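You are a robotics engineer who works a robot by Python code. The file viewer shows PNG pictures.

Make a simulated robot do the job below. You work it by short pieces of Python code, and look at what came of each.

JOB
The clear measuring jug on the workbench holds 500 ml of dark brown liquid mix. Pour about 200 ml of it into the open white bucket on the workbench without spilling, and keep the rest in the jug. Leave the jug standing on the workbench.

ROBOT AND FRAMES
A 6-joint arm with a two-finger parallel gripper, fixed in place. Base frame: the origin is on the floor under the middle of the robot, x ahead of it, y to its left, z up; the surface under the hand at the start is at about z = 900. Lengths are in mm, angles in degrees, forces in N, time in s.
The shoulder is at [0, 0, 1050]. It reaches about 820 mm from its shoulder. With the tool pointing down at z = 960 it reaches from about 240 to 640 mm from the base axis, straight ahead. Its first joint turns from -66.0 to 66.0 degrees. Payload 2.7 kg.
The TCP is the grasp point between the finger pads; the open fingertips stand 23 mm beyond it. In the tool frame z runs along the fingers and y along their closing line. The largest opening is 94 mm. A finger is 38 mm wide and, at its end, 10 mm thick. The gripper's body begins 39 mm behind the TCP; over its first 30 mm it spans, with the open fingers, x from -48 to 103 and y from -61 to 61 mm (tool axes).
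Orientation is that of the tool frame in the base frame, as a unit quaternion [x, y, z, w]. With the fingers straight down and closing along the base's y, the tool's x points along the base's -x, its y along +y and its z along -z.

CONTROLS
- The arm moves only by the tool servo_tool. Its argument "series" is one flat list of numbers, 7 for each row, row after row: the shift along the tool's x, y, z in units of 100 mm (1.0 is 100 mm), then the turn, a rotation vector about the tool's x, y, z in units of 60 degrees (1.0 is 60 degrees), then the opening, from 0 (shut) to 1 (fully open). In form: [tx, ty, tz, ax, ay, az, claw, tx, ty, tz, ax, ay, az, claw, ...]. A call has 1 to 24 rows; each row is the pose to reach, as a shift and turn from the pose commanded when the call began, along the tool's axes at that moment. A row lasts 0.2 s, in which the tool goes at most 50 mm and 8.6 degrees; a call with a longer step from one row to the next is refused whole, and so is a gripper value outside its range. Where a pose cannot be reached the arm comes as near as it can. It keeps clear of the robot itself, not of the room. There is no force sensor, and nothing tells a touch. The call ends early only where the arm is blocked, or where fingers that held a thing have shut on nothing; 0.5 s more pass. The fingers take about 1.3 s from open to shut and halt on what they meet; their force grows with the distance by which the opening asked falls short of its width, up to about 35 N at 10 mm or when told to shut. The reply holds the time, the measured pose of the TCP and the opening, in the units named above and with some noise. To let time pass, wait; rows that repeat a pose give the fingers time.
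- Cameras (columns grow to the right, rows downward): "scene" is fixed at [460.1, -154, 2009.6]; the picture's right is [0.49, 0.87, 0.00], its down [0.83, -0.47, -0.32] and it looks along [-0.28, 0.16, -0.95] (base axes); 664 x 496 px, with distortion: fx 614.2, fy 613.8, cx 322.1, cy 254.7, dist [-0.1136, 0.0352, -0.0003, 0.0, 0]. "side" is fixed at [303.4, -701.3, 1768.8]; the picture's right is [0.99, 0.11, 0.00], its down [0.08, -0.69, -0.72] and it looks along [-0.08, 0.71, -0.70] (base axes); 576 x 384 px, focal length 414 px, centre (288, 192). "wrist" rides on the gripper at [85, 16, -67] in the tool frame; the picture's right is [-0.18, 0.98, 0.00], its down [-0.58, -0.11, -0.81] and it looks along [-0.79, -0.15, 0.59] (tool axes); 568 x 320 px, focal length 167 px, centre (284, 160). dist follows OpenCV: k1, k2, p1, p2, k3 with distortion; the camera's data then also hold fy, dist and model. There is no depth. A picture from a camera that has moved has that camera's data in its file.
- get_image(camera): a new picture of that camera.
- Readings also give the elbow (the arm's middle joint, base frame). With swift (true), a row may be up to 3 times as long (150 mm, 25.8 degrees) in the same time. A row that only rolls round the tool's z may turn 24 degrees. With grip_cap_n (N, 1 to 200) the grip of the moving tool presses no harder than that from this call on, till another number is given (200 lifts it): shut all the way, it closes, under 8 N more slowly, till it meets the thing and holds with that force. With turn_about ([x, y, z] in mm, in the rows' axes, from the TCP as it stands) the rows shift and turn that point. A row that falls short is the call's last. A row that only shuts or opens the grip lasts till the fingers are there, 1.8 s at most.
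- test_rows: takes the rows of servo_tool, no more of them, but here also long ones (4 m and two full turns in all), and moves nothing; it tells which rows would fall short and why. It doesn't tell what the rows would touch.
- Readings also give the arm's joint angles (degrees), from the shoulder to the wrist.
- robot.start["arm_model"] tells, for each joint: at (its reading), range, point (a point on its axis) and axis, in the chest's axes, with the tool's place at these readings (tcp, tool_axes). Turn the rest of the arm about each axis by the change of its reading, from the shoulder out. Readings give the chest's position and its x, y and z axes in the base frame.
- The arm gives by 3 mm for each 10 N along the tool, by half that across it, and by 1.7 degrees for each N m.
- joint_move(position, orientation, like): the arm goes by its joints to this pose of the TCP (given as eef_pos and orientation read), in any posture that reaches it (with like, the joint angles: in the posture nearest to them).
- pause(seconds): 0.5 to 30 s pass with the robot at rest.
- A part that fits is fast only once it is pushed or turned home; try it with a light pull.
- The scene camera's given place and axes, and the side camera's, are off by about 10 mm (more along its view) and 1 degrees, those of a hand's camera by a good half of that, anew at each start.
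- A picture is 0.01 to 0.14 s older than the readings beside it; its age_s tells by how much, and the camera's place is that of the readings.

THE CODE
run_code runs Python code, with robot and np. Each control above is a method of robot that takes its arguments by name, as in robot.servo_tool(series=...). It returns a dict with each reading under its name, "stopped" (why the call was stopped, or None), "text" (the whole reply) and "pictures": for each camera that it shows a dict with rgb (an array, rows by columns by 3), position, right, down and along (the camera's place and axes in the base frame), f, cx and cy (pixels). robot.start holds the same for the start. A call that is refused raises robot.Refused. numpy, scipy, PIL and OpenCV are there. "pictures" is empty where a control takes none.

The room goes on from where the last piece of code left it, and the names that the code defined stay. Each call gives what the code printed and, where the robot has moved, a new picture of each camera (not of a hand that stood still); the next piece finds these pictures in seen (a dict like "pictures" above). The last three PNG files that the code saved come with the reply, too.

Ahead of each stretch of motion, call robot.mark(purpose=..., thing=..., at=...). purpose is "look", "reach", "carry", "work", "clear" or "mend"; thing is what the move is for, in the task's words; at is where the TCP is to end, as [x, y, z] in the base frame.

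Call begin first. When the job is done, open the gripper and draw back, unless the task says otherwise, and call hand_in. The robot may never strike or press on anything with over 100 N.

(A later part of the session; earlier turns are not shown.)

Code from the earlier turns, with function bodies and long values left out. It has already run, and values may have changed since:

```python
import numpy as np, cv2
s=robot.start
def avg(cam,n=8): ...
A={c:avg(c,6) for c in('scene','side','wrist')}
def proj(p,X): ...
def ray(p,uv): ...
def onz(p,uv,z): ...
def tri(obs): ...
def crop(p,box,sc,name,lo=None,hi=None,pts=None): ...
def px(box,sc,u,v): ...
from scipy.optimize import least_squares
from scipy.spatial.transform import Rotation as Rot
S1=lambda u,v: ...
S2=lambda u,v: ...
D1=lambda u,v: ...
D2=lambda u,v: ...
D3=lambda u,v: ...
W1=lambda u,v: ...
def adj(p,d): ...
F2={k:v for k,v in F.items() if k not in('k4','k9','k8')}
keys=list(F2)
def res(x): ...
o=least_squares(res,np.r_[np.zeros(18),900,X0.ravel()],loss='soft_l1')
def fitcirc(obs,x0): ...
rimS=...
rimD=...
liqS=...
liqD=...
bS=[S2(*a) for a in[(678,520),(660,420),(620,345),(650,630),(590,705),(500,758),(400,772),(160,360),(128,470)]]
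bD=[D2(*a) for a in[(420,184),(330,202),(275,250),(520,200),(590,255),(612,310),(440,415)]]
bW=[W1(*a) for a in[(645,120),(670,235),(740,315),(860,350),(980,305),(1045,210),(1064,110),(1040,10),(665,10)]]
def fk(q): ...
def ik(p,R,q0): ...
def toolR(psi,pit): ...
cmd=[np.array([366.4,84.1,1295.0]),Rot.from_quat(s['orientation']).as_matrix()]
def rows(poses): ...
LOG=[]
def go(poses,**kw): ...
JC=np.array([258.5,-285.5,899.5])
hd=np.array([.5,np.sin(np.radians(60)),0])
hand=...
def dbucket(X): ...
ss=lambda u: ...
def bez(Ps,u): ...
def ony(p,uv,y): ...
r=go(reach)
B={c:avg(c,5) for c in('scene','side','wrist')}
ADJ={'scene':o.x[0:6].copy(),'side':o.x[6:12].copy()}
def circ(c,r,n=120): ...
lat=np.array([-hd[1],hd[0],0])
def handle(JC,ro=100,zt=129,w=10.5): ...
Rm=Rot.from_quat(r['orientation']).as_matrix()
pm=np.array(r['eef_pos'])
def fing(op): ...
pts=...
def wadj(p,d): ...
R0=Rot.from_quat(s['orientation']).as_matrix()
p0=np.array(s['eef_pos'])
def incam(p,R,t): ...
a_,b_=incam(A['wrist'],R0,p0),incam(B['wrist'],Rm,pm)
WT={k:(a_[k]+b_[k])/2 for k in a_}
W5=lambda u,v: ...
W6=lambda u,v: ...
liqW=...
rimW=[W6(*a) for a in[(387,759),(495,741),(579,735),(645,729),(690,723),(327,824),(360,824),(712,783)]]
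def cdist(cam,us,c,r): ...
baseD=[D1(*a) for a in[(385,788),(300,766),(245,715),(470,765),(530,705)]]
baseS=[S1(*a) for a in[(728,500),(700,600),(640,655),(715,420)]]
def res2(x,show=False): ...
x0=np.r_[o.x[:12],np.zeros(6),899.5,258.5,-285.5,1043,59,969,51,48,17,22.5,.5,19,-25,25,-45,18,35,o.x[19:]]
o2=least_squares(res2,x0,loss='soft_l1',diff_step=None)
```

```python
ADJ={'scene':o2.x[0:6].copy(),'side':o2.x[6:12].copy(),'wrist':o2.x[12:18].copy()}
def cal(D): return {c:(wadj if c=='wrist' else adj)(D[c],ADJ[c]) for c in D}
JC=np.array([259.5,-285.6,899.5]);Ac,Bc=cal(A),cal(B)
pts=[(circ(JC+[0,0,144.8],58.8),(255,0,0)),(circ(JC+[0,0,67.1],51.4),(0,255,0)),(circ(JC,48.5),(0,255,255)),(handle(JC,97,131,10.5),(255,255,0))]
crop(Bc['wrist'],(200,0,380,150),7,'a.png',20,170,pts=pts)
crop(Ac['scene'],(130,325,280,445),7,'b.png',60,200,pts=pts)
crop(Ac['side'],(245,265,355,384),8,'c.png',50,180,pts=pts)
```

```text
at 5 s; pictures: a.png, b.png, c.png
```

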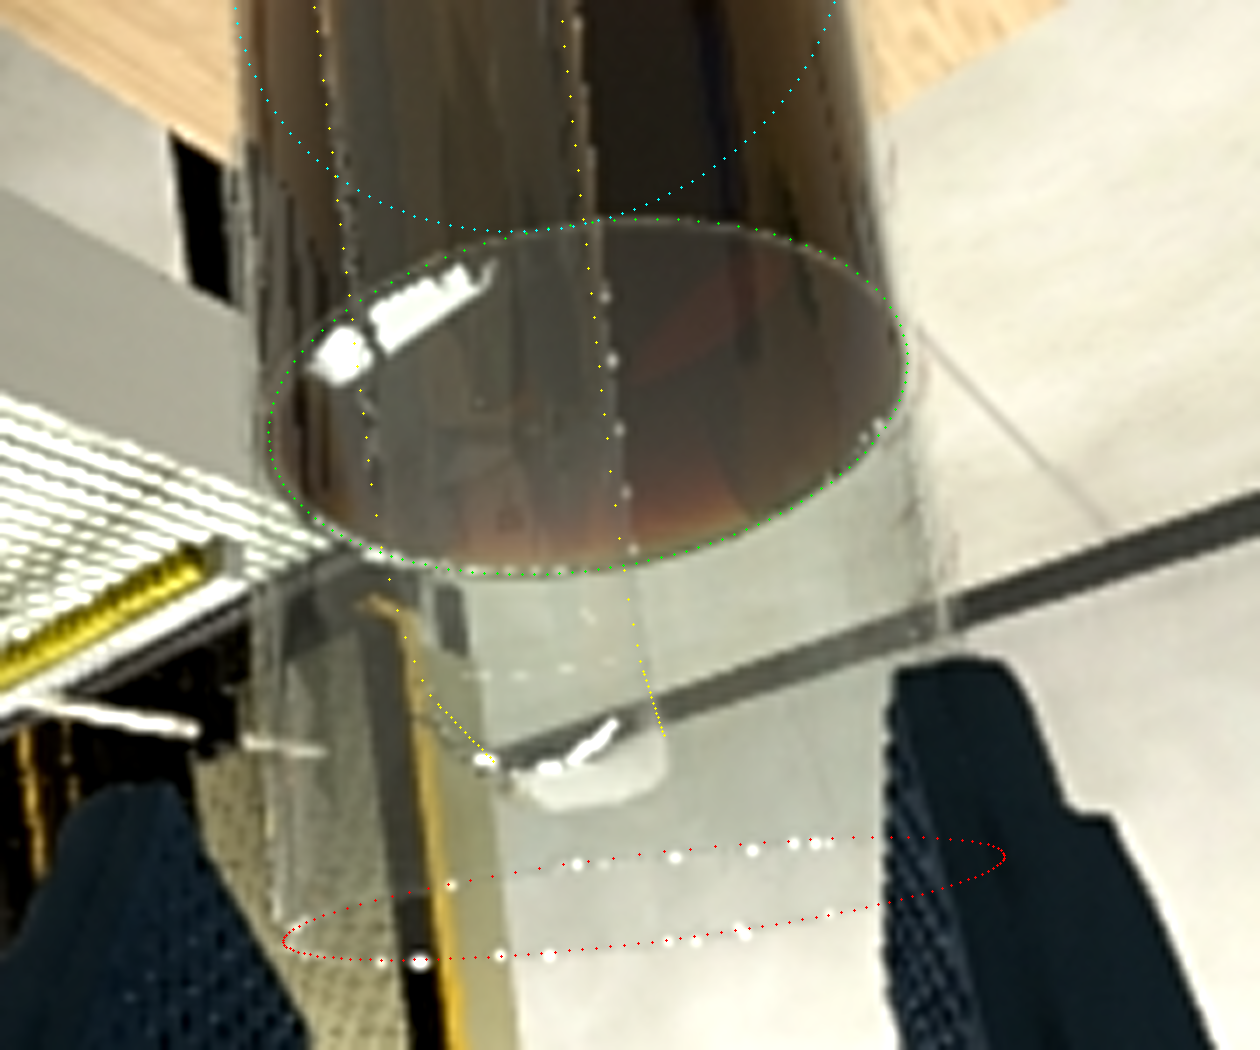

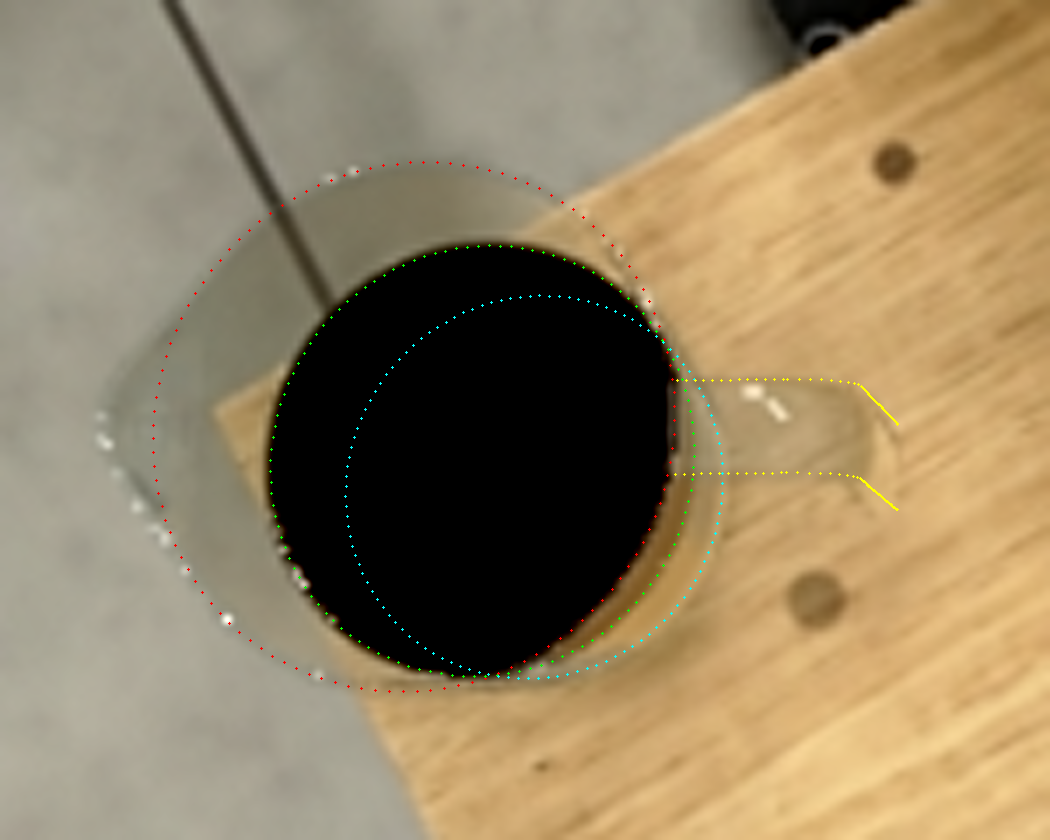

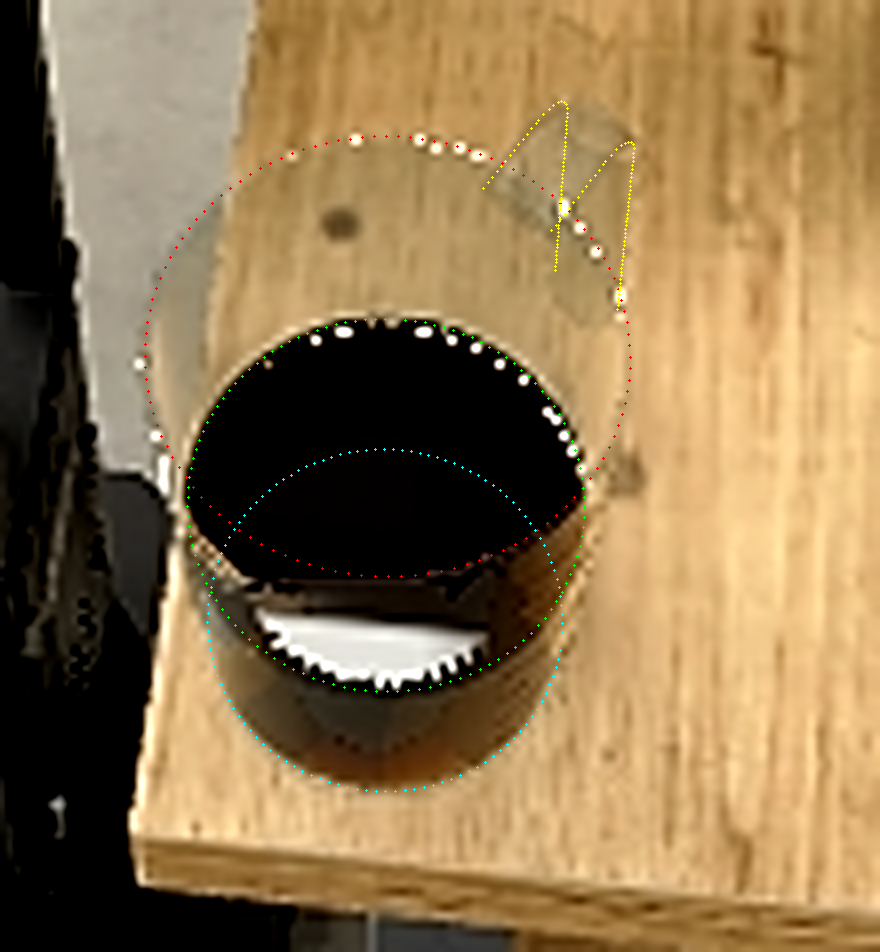

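```python
PSI0=239.5;hd=-toolR(PSI0,0)[:,2];lat=np.array([-hd[1],hd[0],0])
G=JC+hd*90+[0,0,103.5];RG=toolR(PSI0,50)
c0=cmd[0].copy();n=7
seq=[(c0+(G-c0)*ss(i/n),toolR(240-.5*ss(i/n),50),.70-.30*ss(i/n)) for i in range(1,n+1)]
robot.mark(purpose='reach',thing='handle of the measuring jug',at=[float(v) for v in G])
r=go(seq+[(G,RG,0.0)])
rG=r
Cg={c:avg(c,5) for c in('scene','side','wrist')};Cc=cal(Cg)
pts=[(circ(JC+[0,0,144.8],58.8),(255,0,0)),(circ(JC+[0,0,67.1],51.4),(0,255,0)),(circ(JC,48.5),(0,255,255)),(handle(JC,97,131,10.5),(255,255,0))]
crop(Cc['wrist'],(200,0,380,190),6,'a.png',10,170,pts=pts)
crop(Cc['scene'],(130,325,280,445),7,'b.png',60,200,pts=pts)
crop(Cc['side'],(245,245,375,384),7,'c.png',50,180,pts=pts)
```

```text
t 7.5 stopped None pos [305.9, -209.8, 1000.9] err [ 0.72 -1.75 -2.1 ] rot err(tool) [0.14 0.05 0.16] open 21.9 [12.1, 18.7, 0.0, 122.5, -43.5, 62.0, 137.7]
at 8 s; pictures: scene, wrist, side, a.png, b.png, c.png
```

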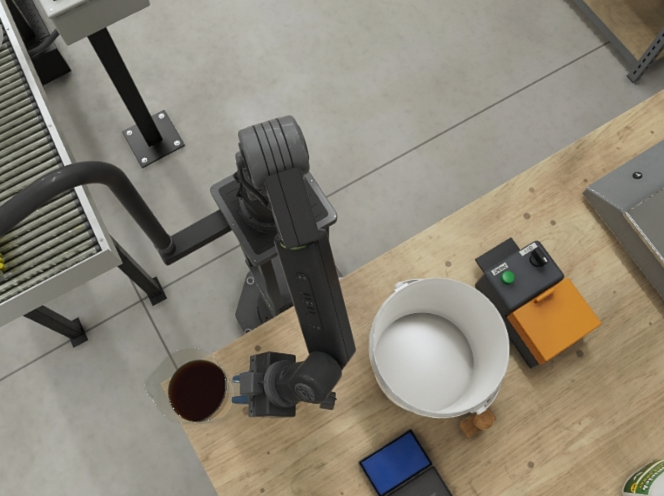

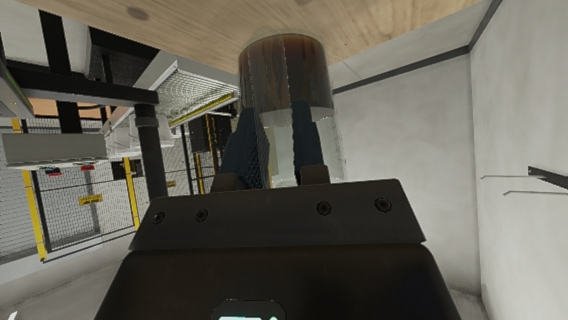

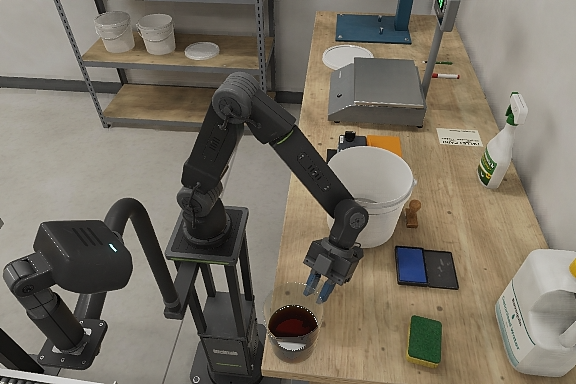

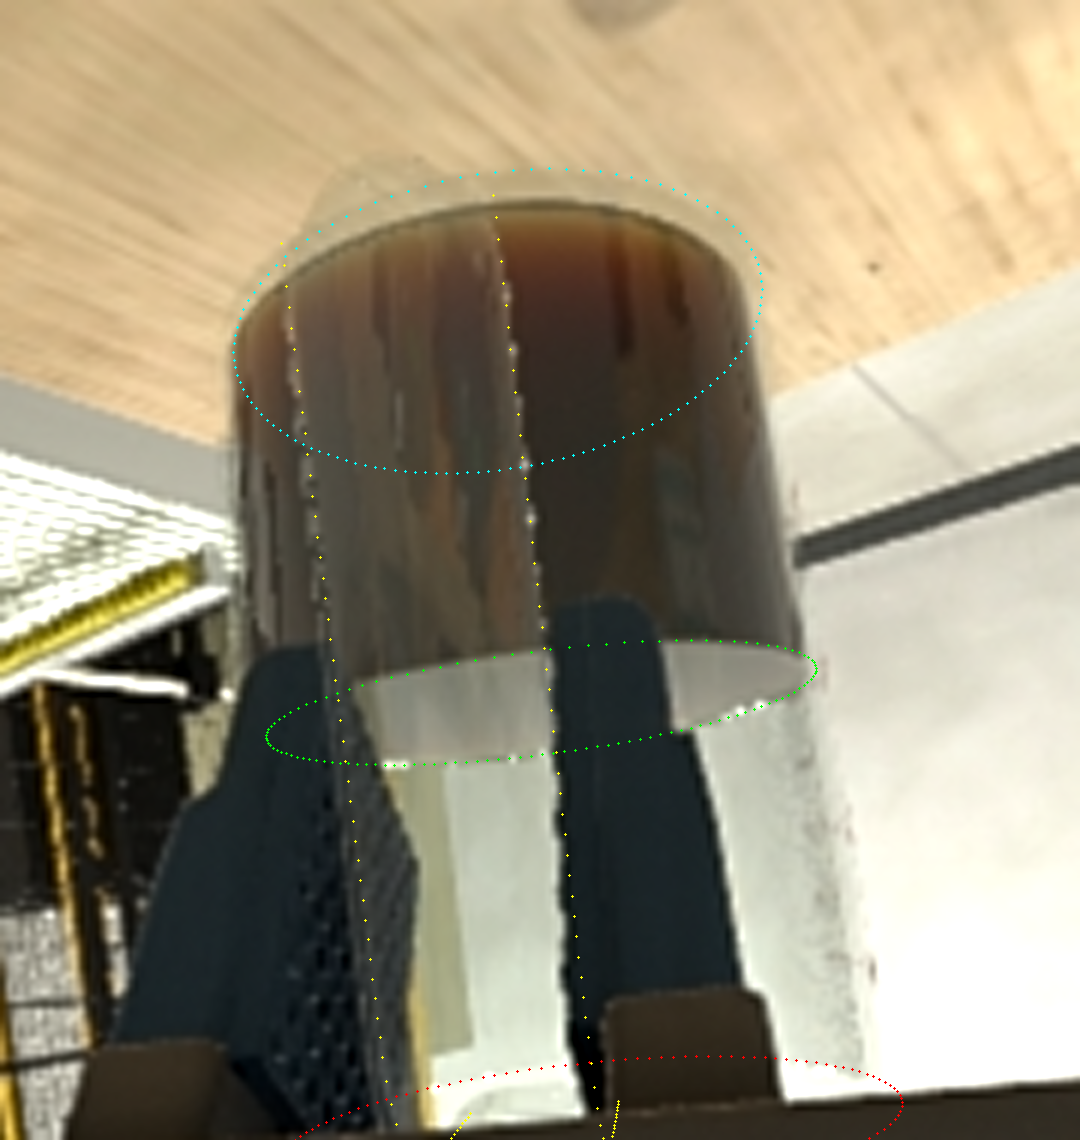

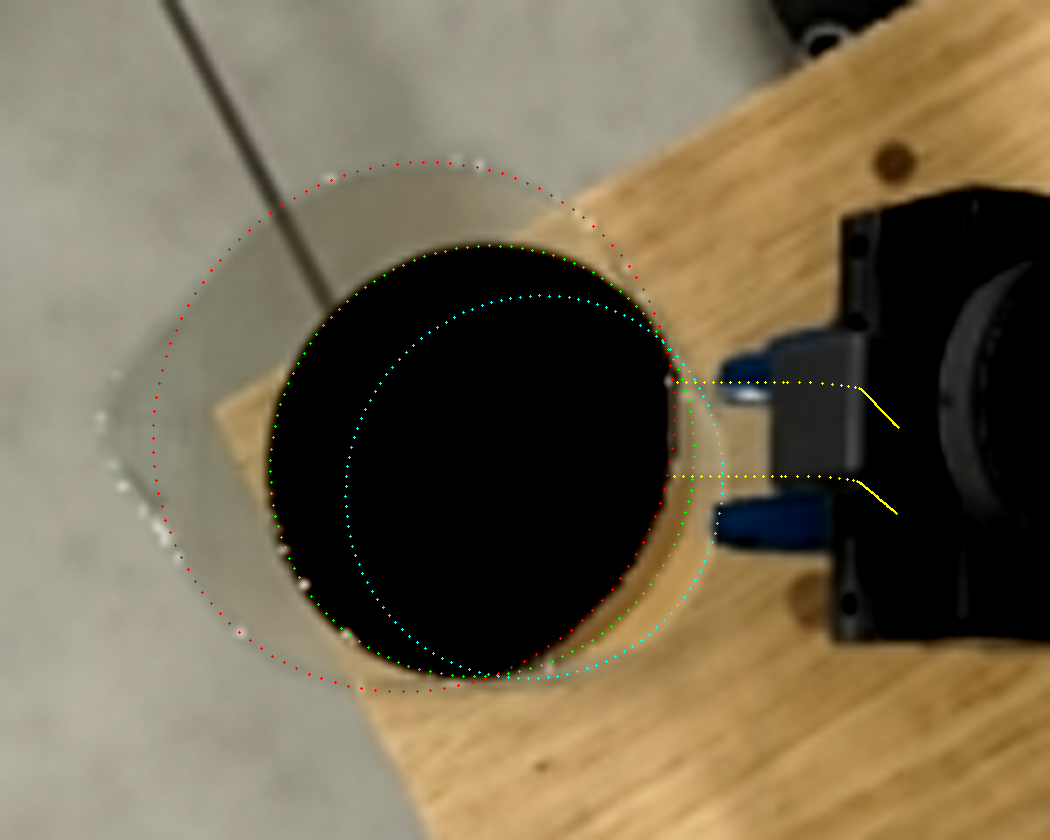

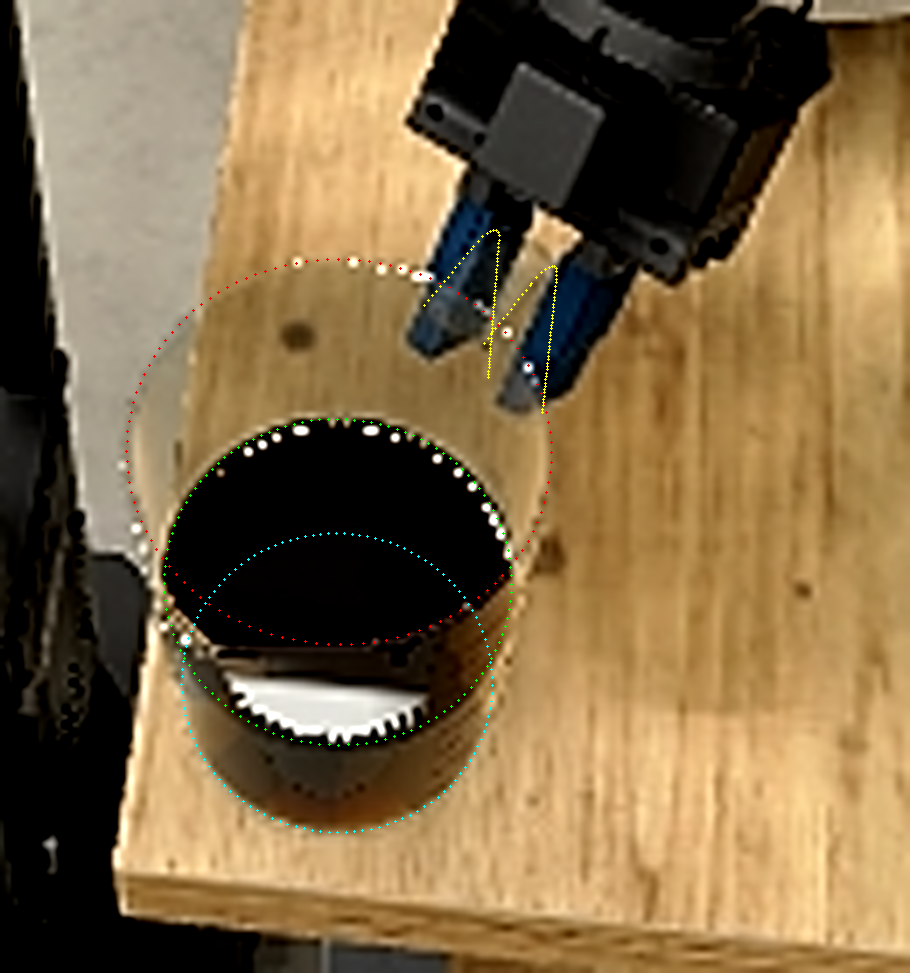

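```python
from scipy.ndimage import map_coordinates
# average the noisy camera pose over several still pictures
def avg(cam,n=8):
    ps=[robot.get_image(camera=cam)['pictures'][cam] for i in range(n)]
    q=dict(ps[-1]);q['rgbf']=np.mean([p['rgb'].astype(float) for p in ps],0);q['rgb']=np.clip(q['rgbf']+.5,0,255).astype(np.uint8)
    for k in('position','right','down','along'): q[k]=np.mean([p[k] for p in ps],0)
    q['sd']=np.std([np.r_[p['position'],np.degrees(p['along'])] for p in ps],0)
    return q
Cg['wrist']=avg('wrist',8);print(Cg['wrist']['sd']);Cc=cal(Cg);wc=Cc['wrist']
def edges(cam,X,pol,rng=3,thr=5,ch=None):
    g=cam['rgbf'].mean(2) if ch is None else cam['rgbf'][...,ch];Q=proj(cam,X);T=np.gradient(Q,axis=0);T/=np.linalg.norm(T,axis=1)[:,None];Nn=np.c_[-T[:,1],T[:,0]];out=[]
    t=np.arange(-rng,rng+.01,.1)
    for q_,n_ in zip(Q,Nn):
        if n_@pol<0:n_=-n_
        v=map_coordinates(g,[q_[1]+t*n_[1],q_[0]+t*n_[0]],order=3);d=np.gradient(v,t);i=np.argmax(d)
        if d[i]>thr and 0<i<len(t)-1: out.append(q_+t[i]*n_)
    return np.array(out)
def arc(c,r,a0,a1,n): 
    a=np.radians(np.linspace(a0,a1,n));return c+r*(np.cos(a)[:,None]*hd+np.sin(a)[:,None]*lat)
eb=edges(wc,arc(JC+[0,0,3],47,-70,55,30),np.array([0,-1]))
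el=np.r_[edges(wc,arc(JC+[0,0,67.1],51.4,-62,-25,10),np.array([0,1])),edges(wc,arc(JC+[0,0,67.1],51.4,3,25,8),np.array([0,1]))]
ef=edges(wc,arc(JC+[0,0,67.1],51.4,-130,-95,8),np.array([0,1]),rng=2)
def sil(cam,c,ax,r0,k,hs,side):
    v=cam['position']-c;h=v@ax;w=v-h*ax;D=np.linalg.norm(w);e1=w/D;e2=np.cross(ax,e1);a=np.arccos((r0+k*h)/D)*side
    return np.array([c+ax*z+(r0+k*z)*(np.cos(a)*e1+np.sin(a)*e2) for z in hs])
Z=np.array([0,0,1.])
esr=edges(wc,sil(wc,JC,Z,46.8,.069,np.linspace(8,48,14),-1),np.array([1,0]),rng=2);esl=edges(wc,sil(wc,JC,Z,46.8,.069,np.linspace(8,35,10),1),np.array([-1,0]),rng=2)
print(len(eb),len(el),len(ef),len(esr),len(esl))
def ldist(cam,us,X):
    a,b=proj(cam,X);t=(b-a)/np.linalg.norm(b-a);return (us-a)@np.array([-t[1],t[0]])
def r3(x,show=False):
    cx,cy,zb,rb,zl,rl=x;k=(rl-rb)/(zl-zb);c=np.array([cx,cy,zb])
    R=[cdist(wc,eb,c,rb),cdist(wc,el,(cx,cy,zl),rl),cdist(wc,ef,(cx,cy,zl),rl),ldist(wc,esr,sil(wc,c,Z,rb,k,[0,60],-1)),ldist(wc,esl,sil(wc,c,Z,rb,k,[0,60],1)),cdist(Bc['wrist'],liqW,(cx,cy,zl),rl)*.5,np.array([cx-JC[0],cy-JC[1]])]
    if show:[print(np.round(a,1)) for a in R]
    return np.concatenate(R)
o3=least_squares(r3,[*JC[:2],902.5,47,966.6,51.4],loss='soft_l1',f_scale=.3);r3(o3.x,True);cx,cy,zb,rb,zl,rl=o3.x
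print(o3.x,'slope',(rl-rb)/(zl-zb),'V',np.pi*(zl-zb)*(rb*rb+rb*rl+rl*rl)/3e3)
sp=[(215,270),(190,305),(160,335),(125,375),(105,410),(104,440),(116,473),(137,507),(165,540),(186,571),(228,620)]
for a in sp:
    v=onz(Ac['scene'],S1(*a),1044.3)-JC;print(a,round(np.hypot(v@hd,v@lat),1),round(np.degrees(np.arctan2(v@lat,-v@hd))))
crop(Bc['wrist'],(230,100,340,150),12,'a.png',90,200,pts=[(circ(JC+[0,0,144.8],58.8),(255,0,0)),(np.array([JC-hd*70+[0,0,144.8],JC-hd*70+[0,0,139.8]]),(0,0,255))])
crop(Ac['side'],(255,315,315,360),18,'b.png',20,150,pts=[(circ(JC+[0,0,144.8],58.8),(255,0,0)),(np.array([JC-hd*70+[0,0,144.8],JC-hd*70+[0,0,139.8]]),(0,255,255))])
crop(Ac['scene'],(138,345,188,425),12,'c.png',100,160,pts=[(circ(JC+[0,0,144.8],58.8),(255,0,0)),(np.array([JC-hd*70+[0,0,144.8],JC-hd*70+[0,0,139.8]]),(0,0,255))])
```

```text
[0. 0. 0. 0. 0. 0.]
30 17 8 11 6
[ 0.1  0.2 -0.1  0.  -0.1 -0.1 -0.1 -0.3 -0.2 -0.4 -0.2 -0.3  0.   0.  -0.3 -0.1 -0.2 -0.  -0.  -0.   0.1  0.3  0.3  0.3  0.3  0.4  0.7  0.8  1.
  1. ]
[-0.2 -0.1  0.1 -0.1 -0.2  0.  -0.  -0.1 -0.  -0.1  0.2 -0.1  0.1  0.1  0.   0.3  0.7]
[-0.6 -0.6 -0.7  0.5  0.9  1.8  1.4  0.1]
[ 0.2 -0.   0.2 -0.   0.1 -0.1  0.1 -0.3  0.1 -0.2 -0. ]
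[-0.1 -0.3 -0.2 -0.  -0.2 -0.1]
[ 0.2 -0.3 -0.8 -1.  -0.7 -0.3 -0.1 -0.1 -0.1 -0.  -0.1  0.8  0.7  0.5]
[-1.4  1. ]
[ 258.06 -284.64  902.47   47.3   966.52   51.66] slope 0.0680166391065778 V 492.93363596777453
(215, 270) 58.3 36
(190, 305) 58.6 27
(160, 335) 62.0 19
(125, 375) 67.0 9
(105, 410) 70.3 2
(104, 440) 70.1 -3
(116, 473) 67.7 -10
(137, 507) 64.3 -17
(165, 540) 60.5 -25
(186, 571) 59.3 -33
(228, 620) 58.6 -48
at 8 s; pictures: a.png, b.png, c.png
```

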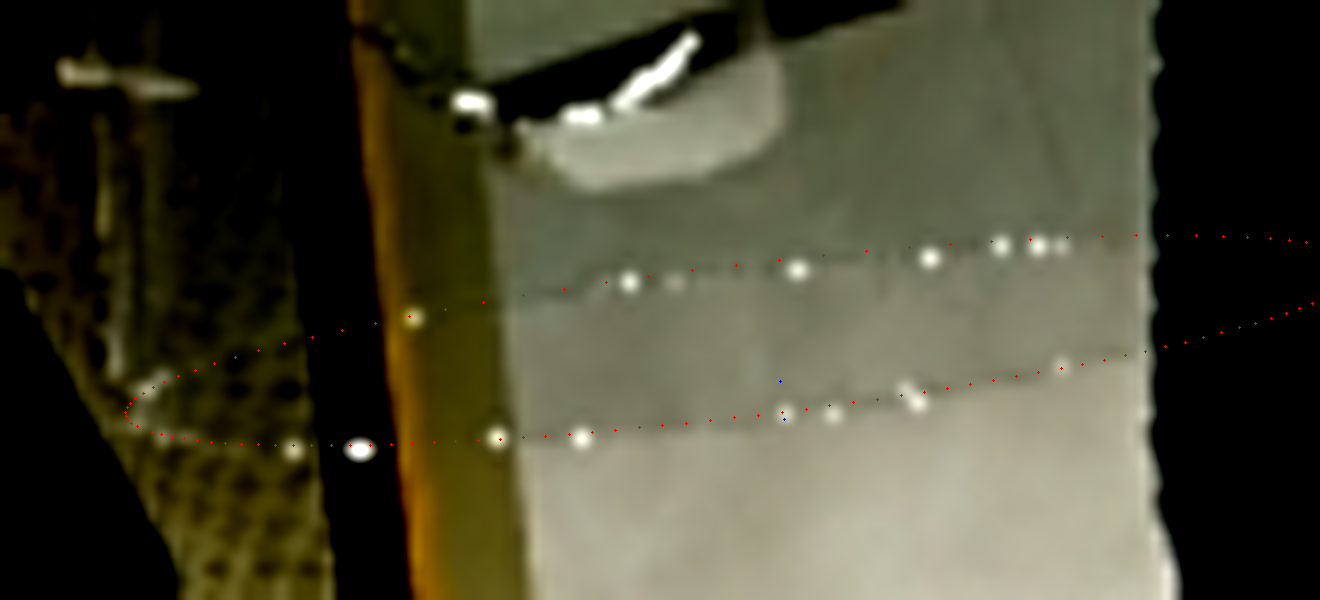

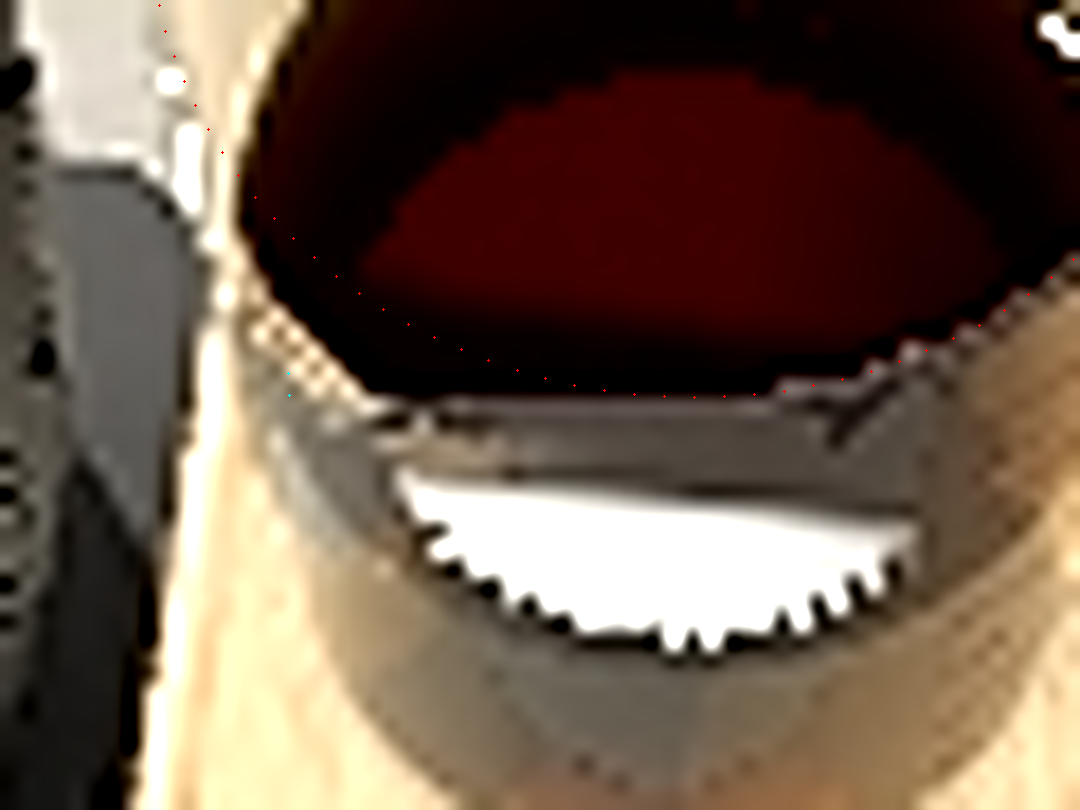

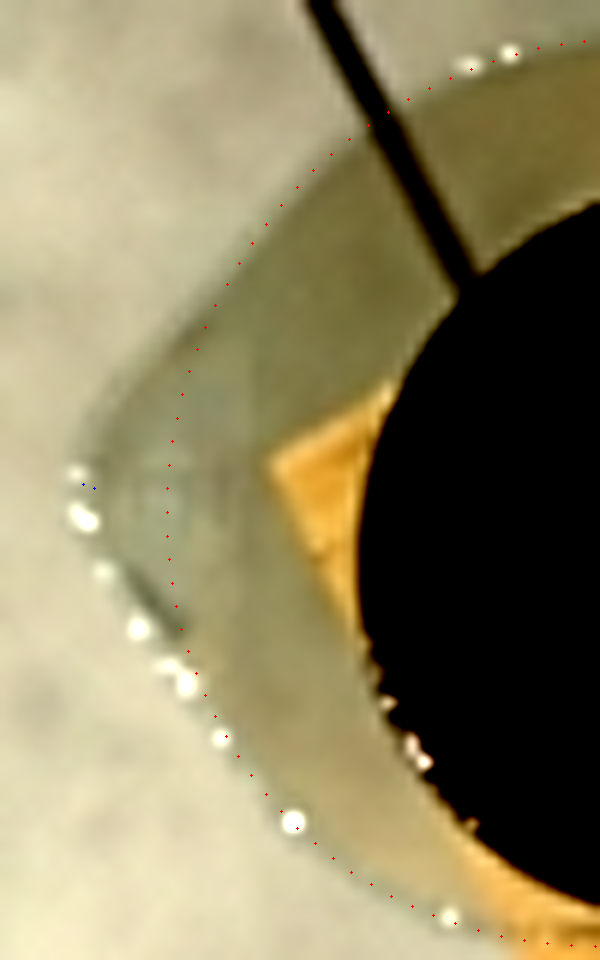

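```python
RB,KS,ZB,ZR=47.5,.069,3.,144.6
# jug frame: a toward spout, b lateral, h up from the base
hs=np.arange(ZB+.125,ZR,.25)
def vol(n,dd):
    # volume below plane n.x=dd, n = up in the jug frame
    r=RB+KS*(hs-ZB);m=max(np.hypot(n[0],n[1]),1e-4);t=np.clip((dd-n[2]*hs)/m/r,-1,1)
    return float(np.sum(r*r*(np.pi-np.arccos(t)+t*np.sqrt(1-t*t)))*.25/1e3)
def up(t): return np.array([-np.sin(np.radians(t)),0,np.cos(np.radians(t))])
print(vol(up(0.5),67.1))
for t in range(46,72,2): print(t,[round(vol(up(t),up(t)@np.array(L)+e)) for L,e in[((69,0,144.3),0),((69,0,144.3),2),((57.2,0,144.6),0)]])
print('bucket',fitcirc([(Ac['scene'],u) for u in bS]+[(Ac['side'],u) for u in bD]+[(Ac['wrist'],u) for u in bW],[400,90,1080,105]))
print('knob',tri([(Ac['scene'],S2(805,140)),(Ac['side'],D2(362,130))]))
pG=np.array(rG['eef_pos']);RGm=Rot.from_quat(rG['orientation']).as_matrix()
RJ0=np.c_[-hd,-lat,Z];JT_R=RGm.T@RJ0;JT_p=RGm.T@(np.array([259.,-285.4,899.5])-pG)
LIP=JT_p+JT_R@np.array([70,0,144.5]);print(LIP,JT_p)
print(incam(Cg['wrist'],RGm,pG))
```

```text
498.00932763925846
46 [564, 589, 674]
48 [522, 547, 638]
50 [477, 503, 601]
52 [430, 457, 560]
54 [383, 409, 517]
56 [337, 362, 471]
58 [293, 317, 426]
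60 [251, 274, 382]
62 [211, 233, 339]
64 [175, 195, 298]
66 [141, 160, 258]
68 [110, 127, 221]
70 [82, 97, 186]
bucket (array([ 409.76,   79.26, 1083.79,  104.97]), array([-0.5, -1. , -0.7, -0.9, -1.7, -1.2, -0.6,  1.5,  1.5, -1.2, -2. , -1.1,  4.4,  1.1,  0.8,  1.4, -1.7, -0. , -0.2, -1. ,  1.1,  0.1,  1.1,
        0.7, -0.2]))
knob (array([ 370.25,  331.64, 1014.41]), [array([0. , 0.1]), array([-0., -0.])])
[-149.52   -1.47   69.03] [ -3.07  -1.71 134.85]
{'f': 167.2, 'cx': 284.0, 'cy': 160.0, 'position': array([ 85.31,  14.04, -68.72]), 'right': array([-0.18,  0.98, -0.  ]), 'down': array([-0.58, -0.11, -0.81]), 'along': array([-0.79, -0.15,  0.59])}
at 8 s; pictures: none, as the robot has not moved
```

```python
def camM(c): return np.c_[c['right'],c['down'],c['along']]
# jug pose in the wrist camera's frame
JCam_R=camM(wc).T@RJ0;JCam_p=camM(wc).T@(np.array([o3.x[0],o3.x[1],o3.x[2]-ZB])-wc['position'])
wG=Cg['wrist']
BC=np.array([409.8,79.3,1084.])
PSI=295;dP=toolR(PSI,0)[:,2];LP=np.r_[(BC-42*dP)[:2],1140]
def pour_pose(t,L=None):
    R=toolR(PSI,50+t);return (LP if L is None else L)-R@LIP,R
robot.mark(purpose='carry',thing='measuring jug',at=[float(v) for v in pour_pose(45)[0]])
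c0=cmd[0].copy();n=6
r=go([(c0+np.array([0,0,35])*ss(i/n),RG,0) for i in range(1,n+1)])
w=avg('wrist',4)
def jug_world(cam): return camM(cam)@JCam_R,camM(cam)@JCam_p+cam['position']
cw=wadj(w,ADJ['wrist']);RJ,pJ=jug_world(cw)
crop(cw,(200,0,380,190),6,'a.png',10,170,pts=[(circ((0,0,ZB),RB)@RJ.T+pJ,(0,255,255)),(circ((0,0,67.1),51.7)@RJ.T+pJ,(0,255,0))])
```

```text
t 9.2 stopped None pos [305.6, -206.5, 1037.2] err [ 0.42  1.55 -0.8 ] rot err(tool) [0.28 0.69 0.06] open 21.9 [11.8, 14.4, 0.0, 120.3, -40.9, 66.6, 132.7]
at 9 s; pictures: scene, wrist, side, a.png
```

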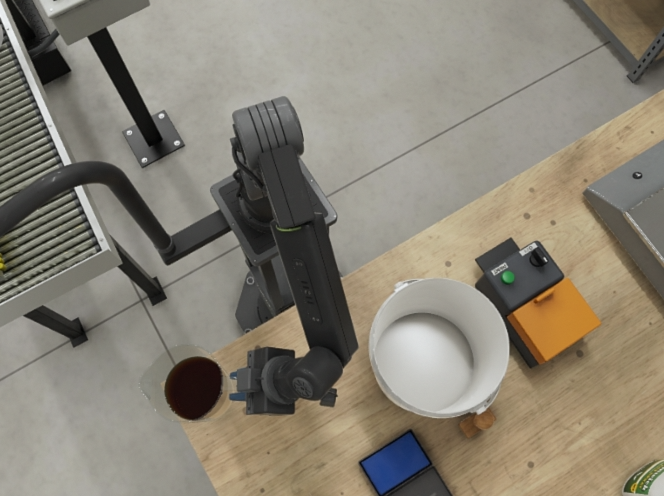

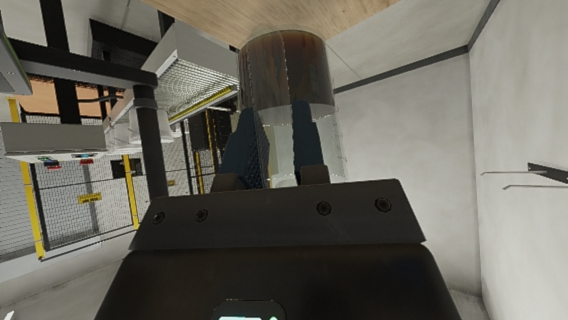

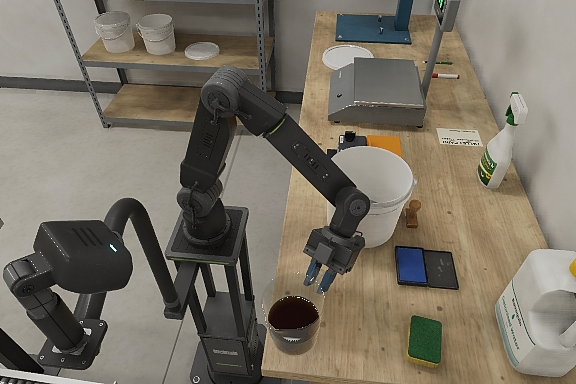

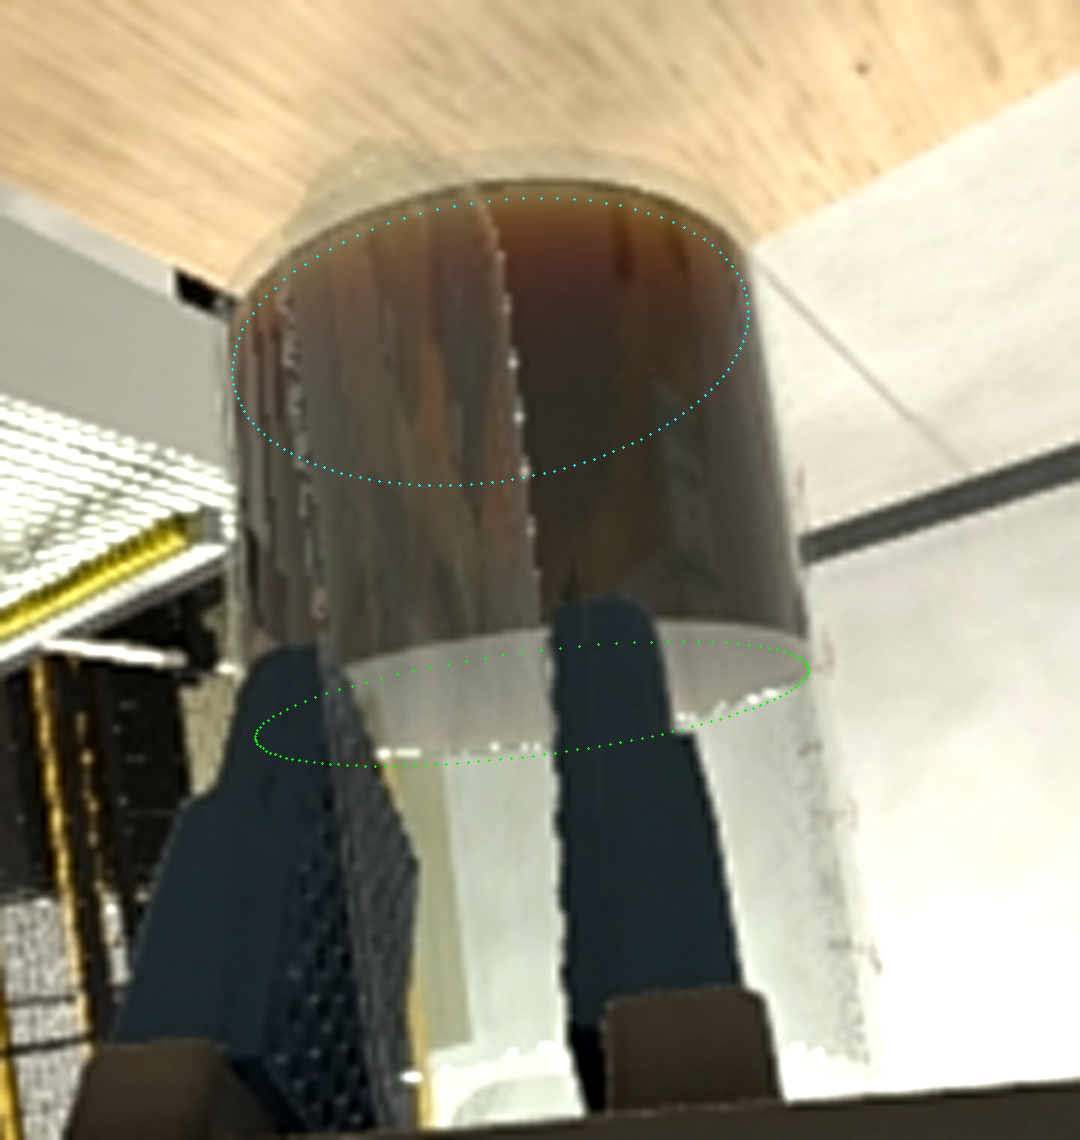

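```python
WT['position']=np.array([85.,16,-67.3]);WTc=wadj(WT,ADJ['wrist'])
JT_R=camM(WTc)@JCam_R;JT_p=camM(WTc)@JCam_p+WTc['position'];print(JT_p)
def toolcam(w):
    q=dict(WTc);q['rgb']=w['rgb'];q['rgbf']=w.get('rgbf',w['rgb'].astype(float));return q
def jugT(x):
    D=Rot.from_rotvec(np.radians(x[:3])).as_matrix();return D@JT_R,D@JT_p+x[3:6]
def jcam(tc,x):
    R,p=jugT(x);q=incam(tc,R,p);q['rgb']=tc['rgb'];q['rgbf']=tc['rgbf'];return q
def jarc(h,r,a0,a1,n):
    a=np.radians(np.linspace(a0,a1,n));return np.c_[-r*np.cos(a),-r*np.sin(a),np.full(n,h)]
def fit_slip(w,x0,show=False):
    tc=toolcam(w);x=np.array(x0,float)
    for rng in(4,2):
        jc=jcam(tc,x);e=edges(jc,jarc(ZB,47.3,-70,45,28),np.array([0,-1]),rng=rng)
        er=edges(jc,sil(jc,np.array([0,0,ZB]),Z,47.3,KS,np.linspace(8,45,14),-1),np.array([1,0]),rng=2)
        def f(x):
            jc=jcam(tc,x);return np.r_[cdist(jc,e,(0,0,ZB),47.3),ldist(jc,er,sil(jc,np.array([0,0,ZB]),Z,47.3,KS,[0,60],-1)),x/np.array([1,50,1,.5,1,.5])]
        q=least_squares(f,x,loss='soft_l1',f_scale=.3);x=q.x
    print('slip',x,len(e),len(er),np.std(q.fun[:-6]));return x
fit_slip(wG,np.zeros(6));xs=fit_slip(w,[0,1.5,0,0,0,0]);xs=fit_slip(avg('wrist',3),xs)
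jugpts=np.r_[np.concatenate([circ((0,0,h),49+.069*h,36) for h in np.linspace(0,145,30)]),[[59+12*k,0,117+28*k] for k in np.linspace(0,1,6)],[[-98,b,h] for b in(-11,11) for h in np.linspace(28,131,8)]]
Rj,pj=jugT(xs);JP=jugpts@Rj.T+pj;LIP=pj+Rj@np.array([70,0,144.5])
def drim(X):
    r=np.linalg.norm(X[:,:2]-BC[:2],axis=1);dr=np.maximum(np.abs(r-107)-4,0);h=np.maximum(X[:,2]-BC[2],0);return np.min(np.hypot(dr,h))
def tilt_of(R): return np.degrees(np.arccos((R@Rj)[2,2]))
pE,RE=pour_pose(42);print(pE,tilt_of(RE))
def carry_path(c0,N):
    out=[]
    for i in range(1,N+1):
        u=ss(i/N);p=bez([c0,c0+[-5,-10,230],[295,-140,1250],pE+[-15,-60,25],pE+[-4,8,22],pE],u)
        v=np.clip((i/N-.40)/.60,0,1);out.append((p,toolR(PSI0+(PSI-PSI0)*ss(np.clip(u/.85,0,1)),50+42*ss(v)),0))
    return out
carry=carry_path(cmd[0],24);q=np.array(r['joint angles']);pp=cmd[0]
for p,R,g in carry:
    q,e=ik(p,R,q);X=JP@R.T+p
    print(p,round(np.linalg.norm(p-pp)),'tilt',round(tilt_of(R)),'lip',p+R@LIP,'clr',round(drim(X)),round(dbucket(hand@R.T+p)),'low',round(X[:,2].min()),np.round(q));pp=p
```

```text
[ -3.47  -1.   136.08]
slip [-0.09  0.07  0.54 -0.05 -0.1  -0.06] 28 14 0.2549678316389505
slip [-0.49  1.55  0.49 -0.04 -0.02 -0.06] 28 14 0.19478763574073277
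slip [-0.51  1.55  0.58 -0.04 -0.02 -0.06] 28 14 0.1951126237620811
[ 332.04  249.65 1219.18] 43.43854773939356
[ 305.05 -208.28 1043.76] 6 tilt 2 lip [ 222.08 -346.18 1082.12] clr 183 23 low 938 [ 12.  14.   0. 120. -41.  67. 132.]
[ 304.69 -208.68 1059.69] 16 tilt 2 lip [ 221.92 -346.7  1098.04] clr 184 24 low 954 [ 12.  12.   0. 119. -41.  70. 130.]
[ 304.12 -208.46 1083.04] 23 tilt 2 lip [ 222.13 -346.94 1121.39] clr 184 24 low 977 [ 12.  10.   0. 117. -40.  73. 127.]
[ 303.42 -206.36 1110.59] 28 tilt 2 lip [ 223.32 -345.94 1148.95] clr 182 37 low 1005 [ 11.   8.   0. 115. -39.  76. 124.]
[ 302.69 -200.79 1139.22] 29 tilt 2 lip [ 226.15 -342.36 1177.58] clr 178 50 low 1034 [ 10.   5.   0. 112. -39.  80. 121.]
[ 302.09 -190.02 1166.29] 29 tilt 2 lip [ 231.28 -334.54 1204.64] clr 169 60 low 1061 [  8.   2.   0. 110. -38.  83. 117.]
[ 301.8  -172.45 1189.9 ] 29 tilt 2 lip [ 239.25 -320.73 1228.25] clr 156 72 low 1084 [  5.  -0.  -0. 109. -38.  86. 115.]
[ 301.99 -147.01 1209.01] 32 tilt 2 lip [ 250.4  -299.44 1247.36] clr 138 87 low 1103 [  1.  -3.  -0. 108. -38.  89. 113.]
[ 302.82 -113.47 1223.31] 36 tilt 2 lip [ 264.72 -269.83 1261.67] clr 117 101 low 1118 [ -6.  -5.   0. 108. -37.  92. 113.]
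[ 304.34  -72.61 1233.11] 42 tilt 2 lip [ 281.79 -232.02 1271.19] clr 96 111 low 1127 [-14.  -6.   0. 107. -37.  94. 113.]
[ 306.55  -26.25 1239.07] 47 tilt 3 lip [ 300.77 -187.79 1274.29] clr 77 119 low 1131 [-22.  -6.  -0. 106. -35.  97. 114.]
[ 309.33   23.   1242.03] 49 tilt 5 lip [ 320.65 -139.38 1271.59] clr 53 127 low 1129 [-30.  -5.   0. 103. -33.  98. 115.]
[ 312.52   72.08 1242.8 ] 49 tilt 7 lip [ 340.17  -89.6  1264.36] clr 43 129 low 1124 [-37.  -3.  -0. 100. -31.  98. 116.]
[ 315.88  117.95 1242.1 ] 46 tilt 11 lip [ 357.97  -41.62 1253.75] clr 32 129 low 1116 [-42.   0.   0.  95. -27.  98. 116.]
[ 319.2   158.08 1240.43] 40 tilt 15 lip [ 372.86    1.58 1240.77] clr 27 127 low 1106 [-45.   4.   0.  90. -24.  98. 115.]
[ 322.27  190.76 1238.14] 33 tilt 19 lip [ 383.98   37.72 1226.29] clr 20 129 low 1096 [-47.   7.  -0.  86. -21.  97. 114.]
[ 324.96  215.36 1235.45] 25 tilt 23 lip [ 390.96   65.63 1211.09] clr 9 134 low 1087 [-48.   9.   0.  82. -17.  96. 113.]
[ 327.17  232.22 1232.5 ] 17 tilt 28 lip [ 393.95   85.36 1195.86] clr 0 135 low 1078 [-48.  11.  -0.  79. -13.  96. 112.]
[ 328.89  242.49 1229.41] 11 tilt 32 lip [ 394.4    98.41 1181.27] clr 0 133 low 1069 [-47.  12.   0.  77.  -9.  95. 112.]
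[ 330.16  247.79 1226.37] 6 tilt 36 lip [ 394.2   106.87 1167.97] clr 3 131 low 1063 [-46.  12.   0.  77.  -6.  93. 111.]
[ 331.05  249.83 1223.57] 4 tilt 39 lip [ 393.6   112.1  1156.59] clr 6 128 low 1057 [-45.  12.   0.  77.  -3.  92. 110.]
[ 331.62  250.13 1221.27] 2 tilt 41 lip [ 392.87  115.18 1147.74] clr 6 126 low 1053 [-44.  12.  -0.  77.  -0.  91. 109.]
[ 331.94  249.84 1219.73] 2 tilt 43 lip [ 392.28  116.83 1142.03] clr 6 124 low 1050 [-43.  12.  -0.  77.   1.  91. 108.]
[ 332.04  249.65 1219.18] 1 tilt 43 lip [ 392.05  117.36 1140.  ] clr 6 123 low 1050 [-43.  12.   0.  77.   2.  91. 108.]
at 9 s; pictures: none, as the robot has not moved
```

```python
LXY=(BC-46*dP)[:2]
for t in(25,30,35,40,44,48,52,56,60):
    for z in range(1100,1300):
        p,R=pour_pose(t,np.r_[LXY,z])
        if drim(JP@R.T+p)>=24 and (t>35 or z>1150): print(t,z,round((JP@R.T+p)[:,2].min()));break
pE,RE=pour_pose(32,np.r_[LXY,1212]);print(pE)
def carry_path(c0,N):
    out=[]
    for i in range(1,N+1):
        u=ss(i/N);p=bez([c0,c0+[-5,-10,240],[297,-110,1255],pE+[-15,-110,0],pE+[-5,-25,4],pE],u)
        v=np.clip((i/N-.45)/.55,0,1);out.append((p,toolR(PSI0+(PSI-PSI0)*ss(np.clip(u/.9,0,1)),50+32*ss(v)),0))
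    return out
def check(seq):
    q=np.array(LOG[-1]['joint angles']);pp=cmd[0]
    for p,R,g in seq:
        q,e=ik(p,R,q);X=JP@R.T+p
        print(np.round(p),round(np.linalg.norm(p-pp)),'tilt',round(tilt_of(R)),'lip',np.round(p+R@LIP),'clr',round(drim(X)),round(dbucket(hand@R.T+p)),'low',round(X[:,2].min()),np.round(q));pp=p
carry=carry_path(cmd[0],24);check(carry)
print(robot.test_rows(series=rows(carry))['text'])
```

```text
25 1220 1100
30 1198 1086
35 1181 1077
40 1167 1073
44 1157 1071
48 1149 1071
52 1142 1073
56 1135 1075
60 1128 1077
[ 325.47  263.74 1264.75]
[ 305. -208. 1044.] 6 tilt 2 lip [ 222. -346. 1082.] clr 183 23 low 938 [ 12.  14.   0. 120. -41.  68. 132.]
[ 305. -209. 1061.] 17 tilt 2 lip [ 222. -347. 1099.] clr 184 24 low 955 [ 12.  12.  -0. 119. -41.  70. 130.]
[ 304. -208. 1085.] 24 tilt 2 lip [ 222. -346. 1123.] clr 184 24 low 979 [ 12.  10.  -0. 117. -40.  73. 127.]
[ 303. -205. 1114.] 29 tilt 2 lip [ 223. -345. 1152.] clr 181 38 low 1008 [ 11.   7.   0. 114. -39.  77. 124.]
[ 303. -199. 1143.] 31 tilt 2 lip [ 226. -340. 1182.] clr 176 51 low 1038 [ 10.   5.  -0. 112. -38.  81. 121.]
[ 302. -187. 1172.] 31 tilt 2 lip [ 230. -331. 1210.] clr 166 62 low 1066 [  8.   2.   0. 110. -38.  84. 118.]
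[ 302. -168. 1196.] 31 tilt 2 lip [ 237. -316. 1235.] clr 154 77 low 1091 [  5.  -0.  -0. 108. -38.  88. 115.]
[ 302. -143. 1217.] 33 tilt 2 lip [ 247. -294. 1255.] clr 138 95 low 1111 [ -0.  -3.   0. 107. -37.  91. 114.]
[ 302. -110. 1232.] 36 tilt 2 lip [ 260. -265. 1271.] clr 120 110 low 1127 [ -6.  -5.  -0. 106. -37.  94. 113.]
[ 303.  -71. 1244.] 41 tilt 2 lip [ 275. -229. 1282.] clr 105 122 low 1138 [-14.  -6.  -0. 105. -37.  97. 114.]
[ 305.  -27. 1252.] 44 tilt 2 lip [ 292. -188. 1290.] clr 91 130 low 1146 [-22.  -6.  -0. 104. -36. 100. 115.]
[ 307.   19. 1257.] 46 tilt 2 lip [ 310. -143. 1294.] clr 72 137 low 1150 [-30.  -5.   0. 101. -35. 102. 116.]
[ 309.   64. 1261.] 46 tilt 4 lip [ 328.  -97. 1292.] clr 69 146 low 1150 [-37.  -3.   0.  98. -33. 103. 117.]
[ 311.  108. 1263.] 43 tilt 6 lip [ 345.  -52. 1288.] clr 63 149 low 1147 [-42.   0.  -0.  93. -31. 103. 117.]
[ 314.  147. 1264.] 39 tilt 9 lip [ 360.  -11. 1281.] clr 58 151 low 1142 [-46.   3.   0.  88. -29. 103. 116.]
[ 316.  180. 1265.] 33 tilt 12 lip [ 372.   24. 1272.] clr 56 153 low 1136 [-48.   6.   0.  83. -26. 103. 115.]
[ 318.  206. 1266.] 27 tilt 16 lip [ 381.   53. 1263.] clr 50 159 low 1129 [-50.   9.   0.  79. -23. 103. 114.]
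[ 320.  226. 1266.] 20 tilt 20 lip [ 387.   76. 1252.] clr 43 166 low 1123 [-50.  11.   0.  75. -20. 103. 113.]
[ 322.  241. 1266.] 15 tilt 23 lip [ 390.   92. 1242.] clr 34 170 low 1118 [-50.  13.   0.  71. -17. 103. 113.]
[ 323.  251. 1266.] 10 tilt 26 lip [ 390.  103. 1233.] clr 29 172 low 1113 [-50.  14.  -0.  69. -14. 103. 113.]
[ 324.  257. 1265.] 6 tilt 29 lip [ 391.  111. 1224.] clr 29 173 low 1109 [-50.  15.   0.  67. -11. 103. 113.]
[ 325.  261. 1265.] 4 tilt 31 lip [ 391.  117. 1218.] clr 32 173 low 1106 [-49.  15.  -0.  66.  -9. 102. 112.]
[ 325.  263. 1265.] 2 tilt 33 lip [ 390.  120. 1214.] clr 36 173 low 1104 [-49.  15.  -0.  66.  -8. 102. 112.]
[ 325.  264. 1265.] 1 tilt 33 lip [ 390.  121. 1212.] clr 37 173 low 1103 [-49.  15.   0.  66.  -7. 102. 112.]
every row is in reach
at 9 s; pictures: scene, wrist, side
```

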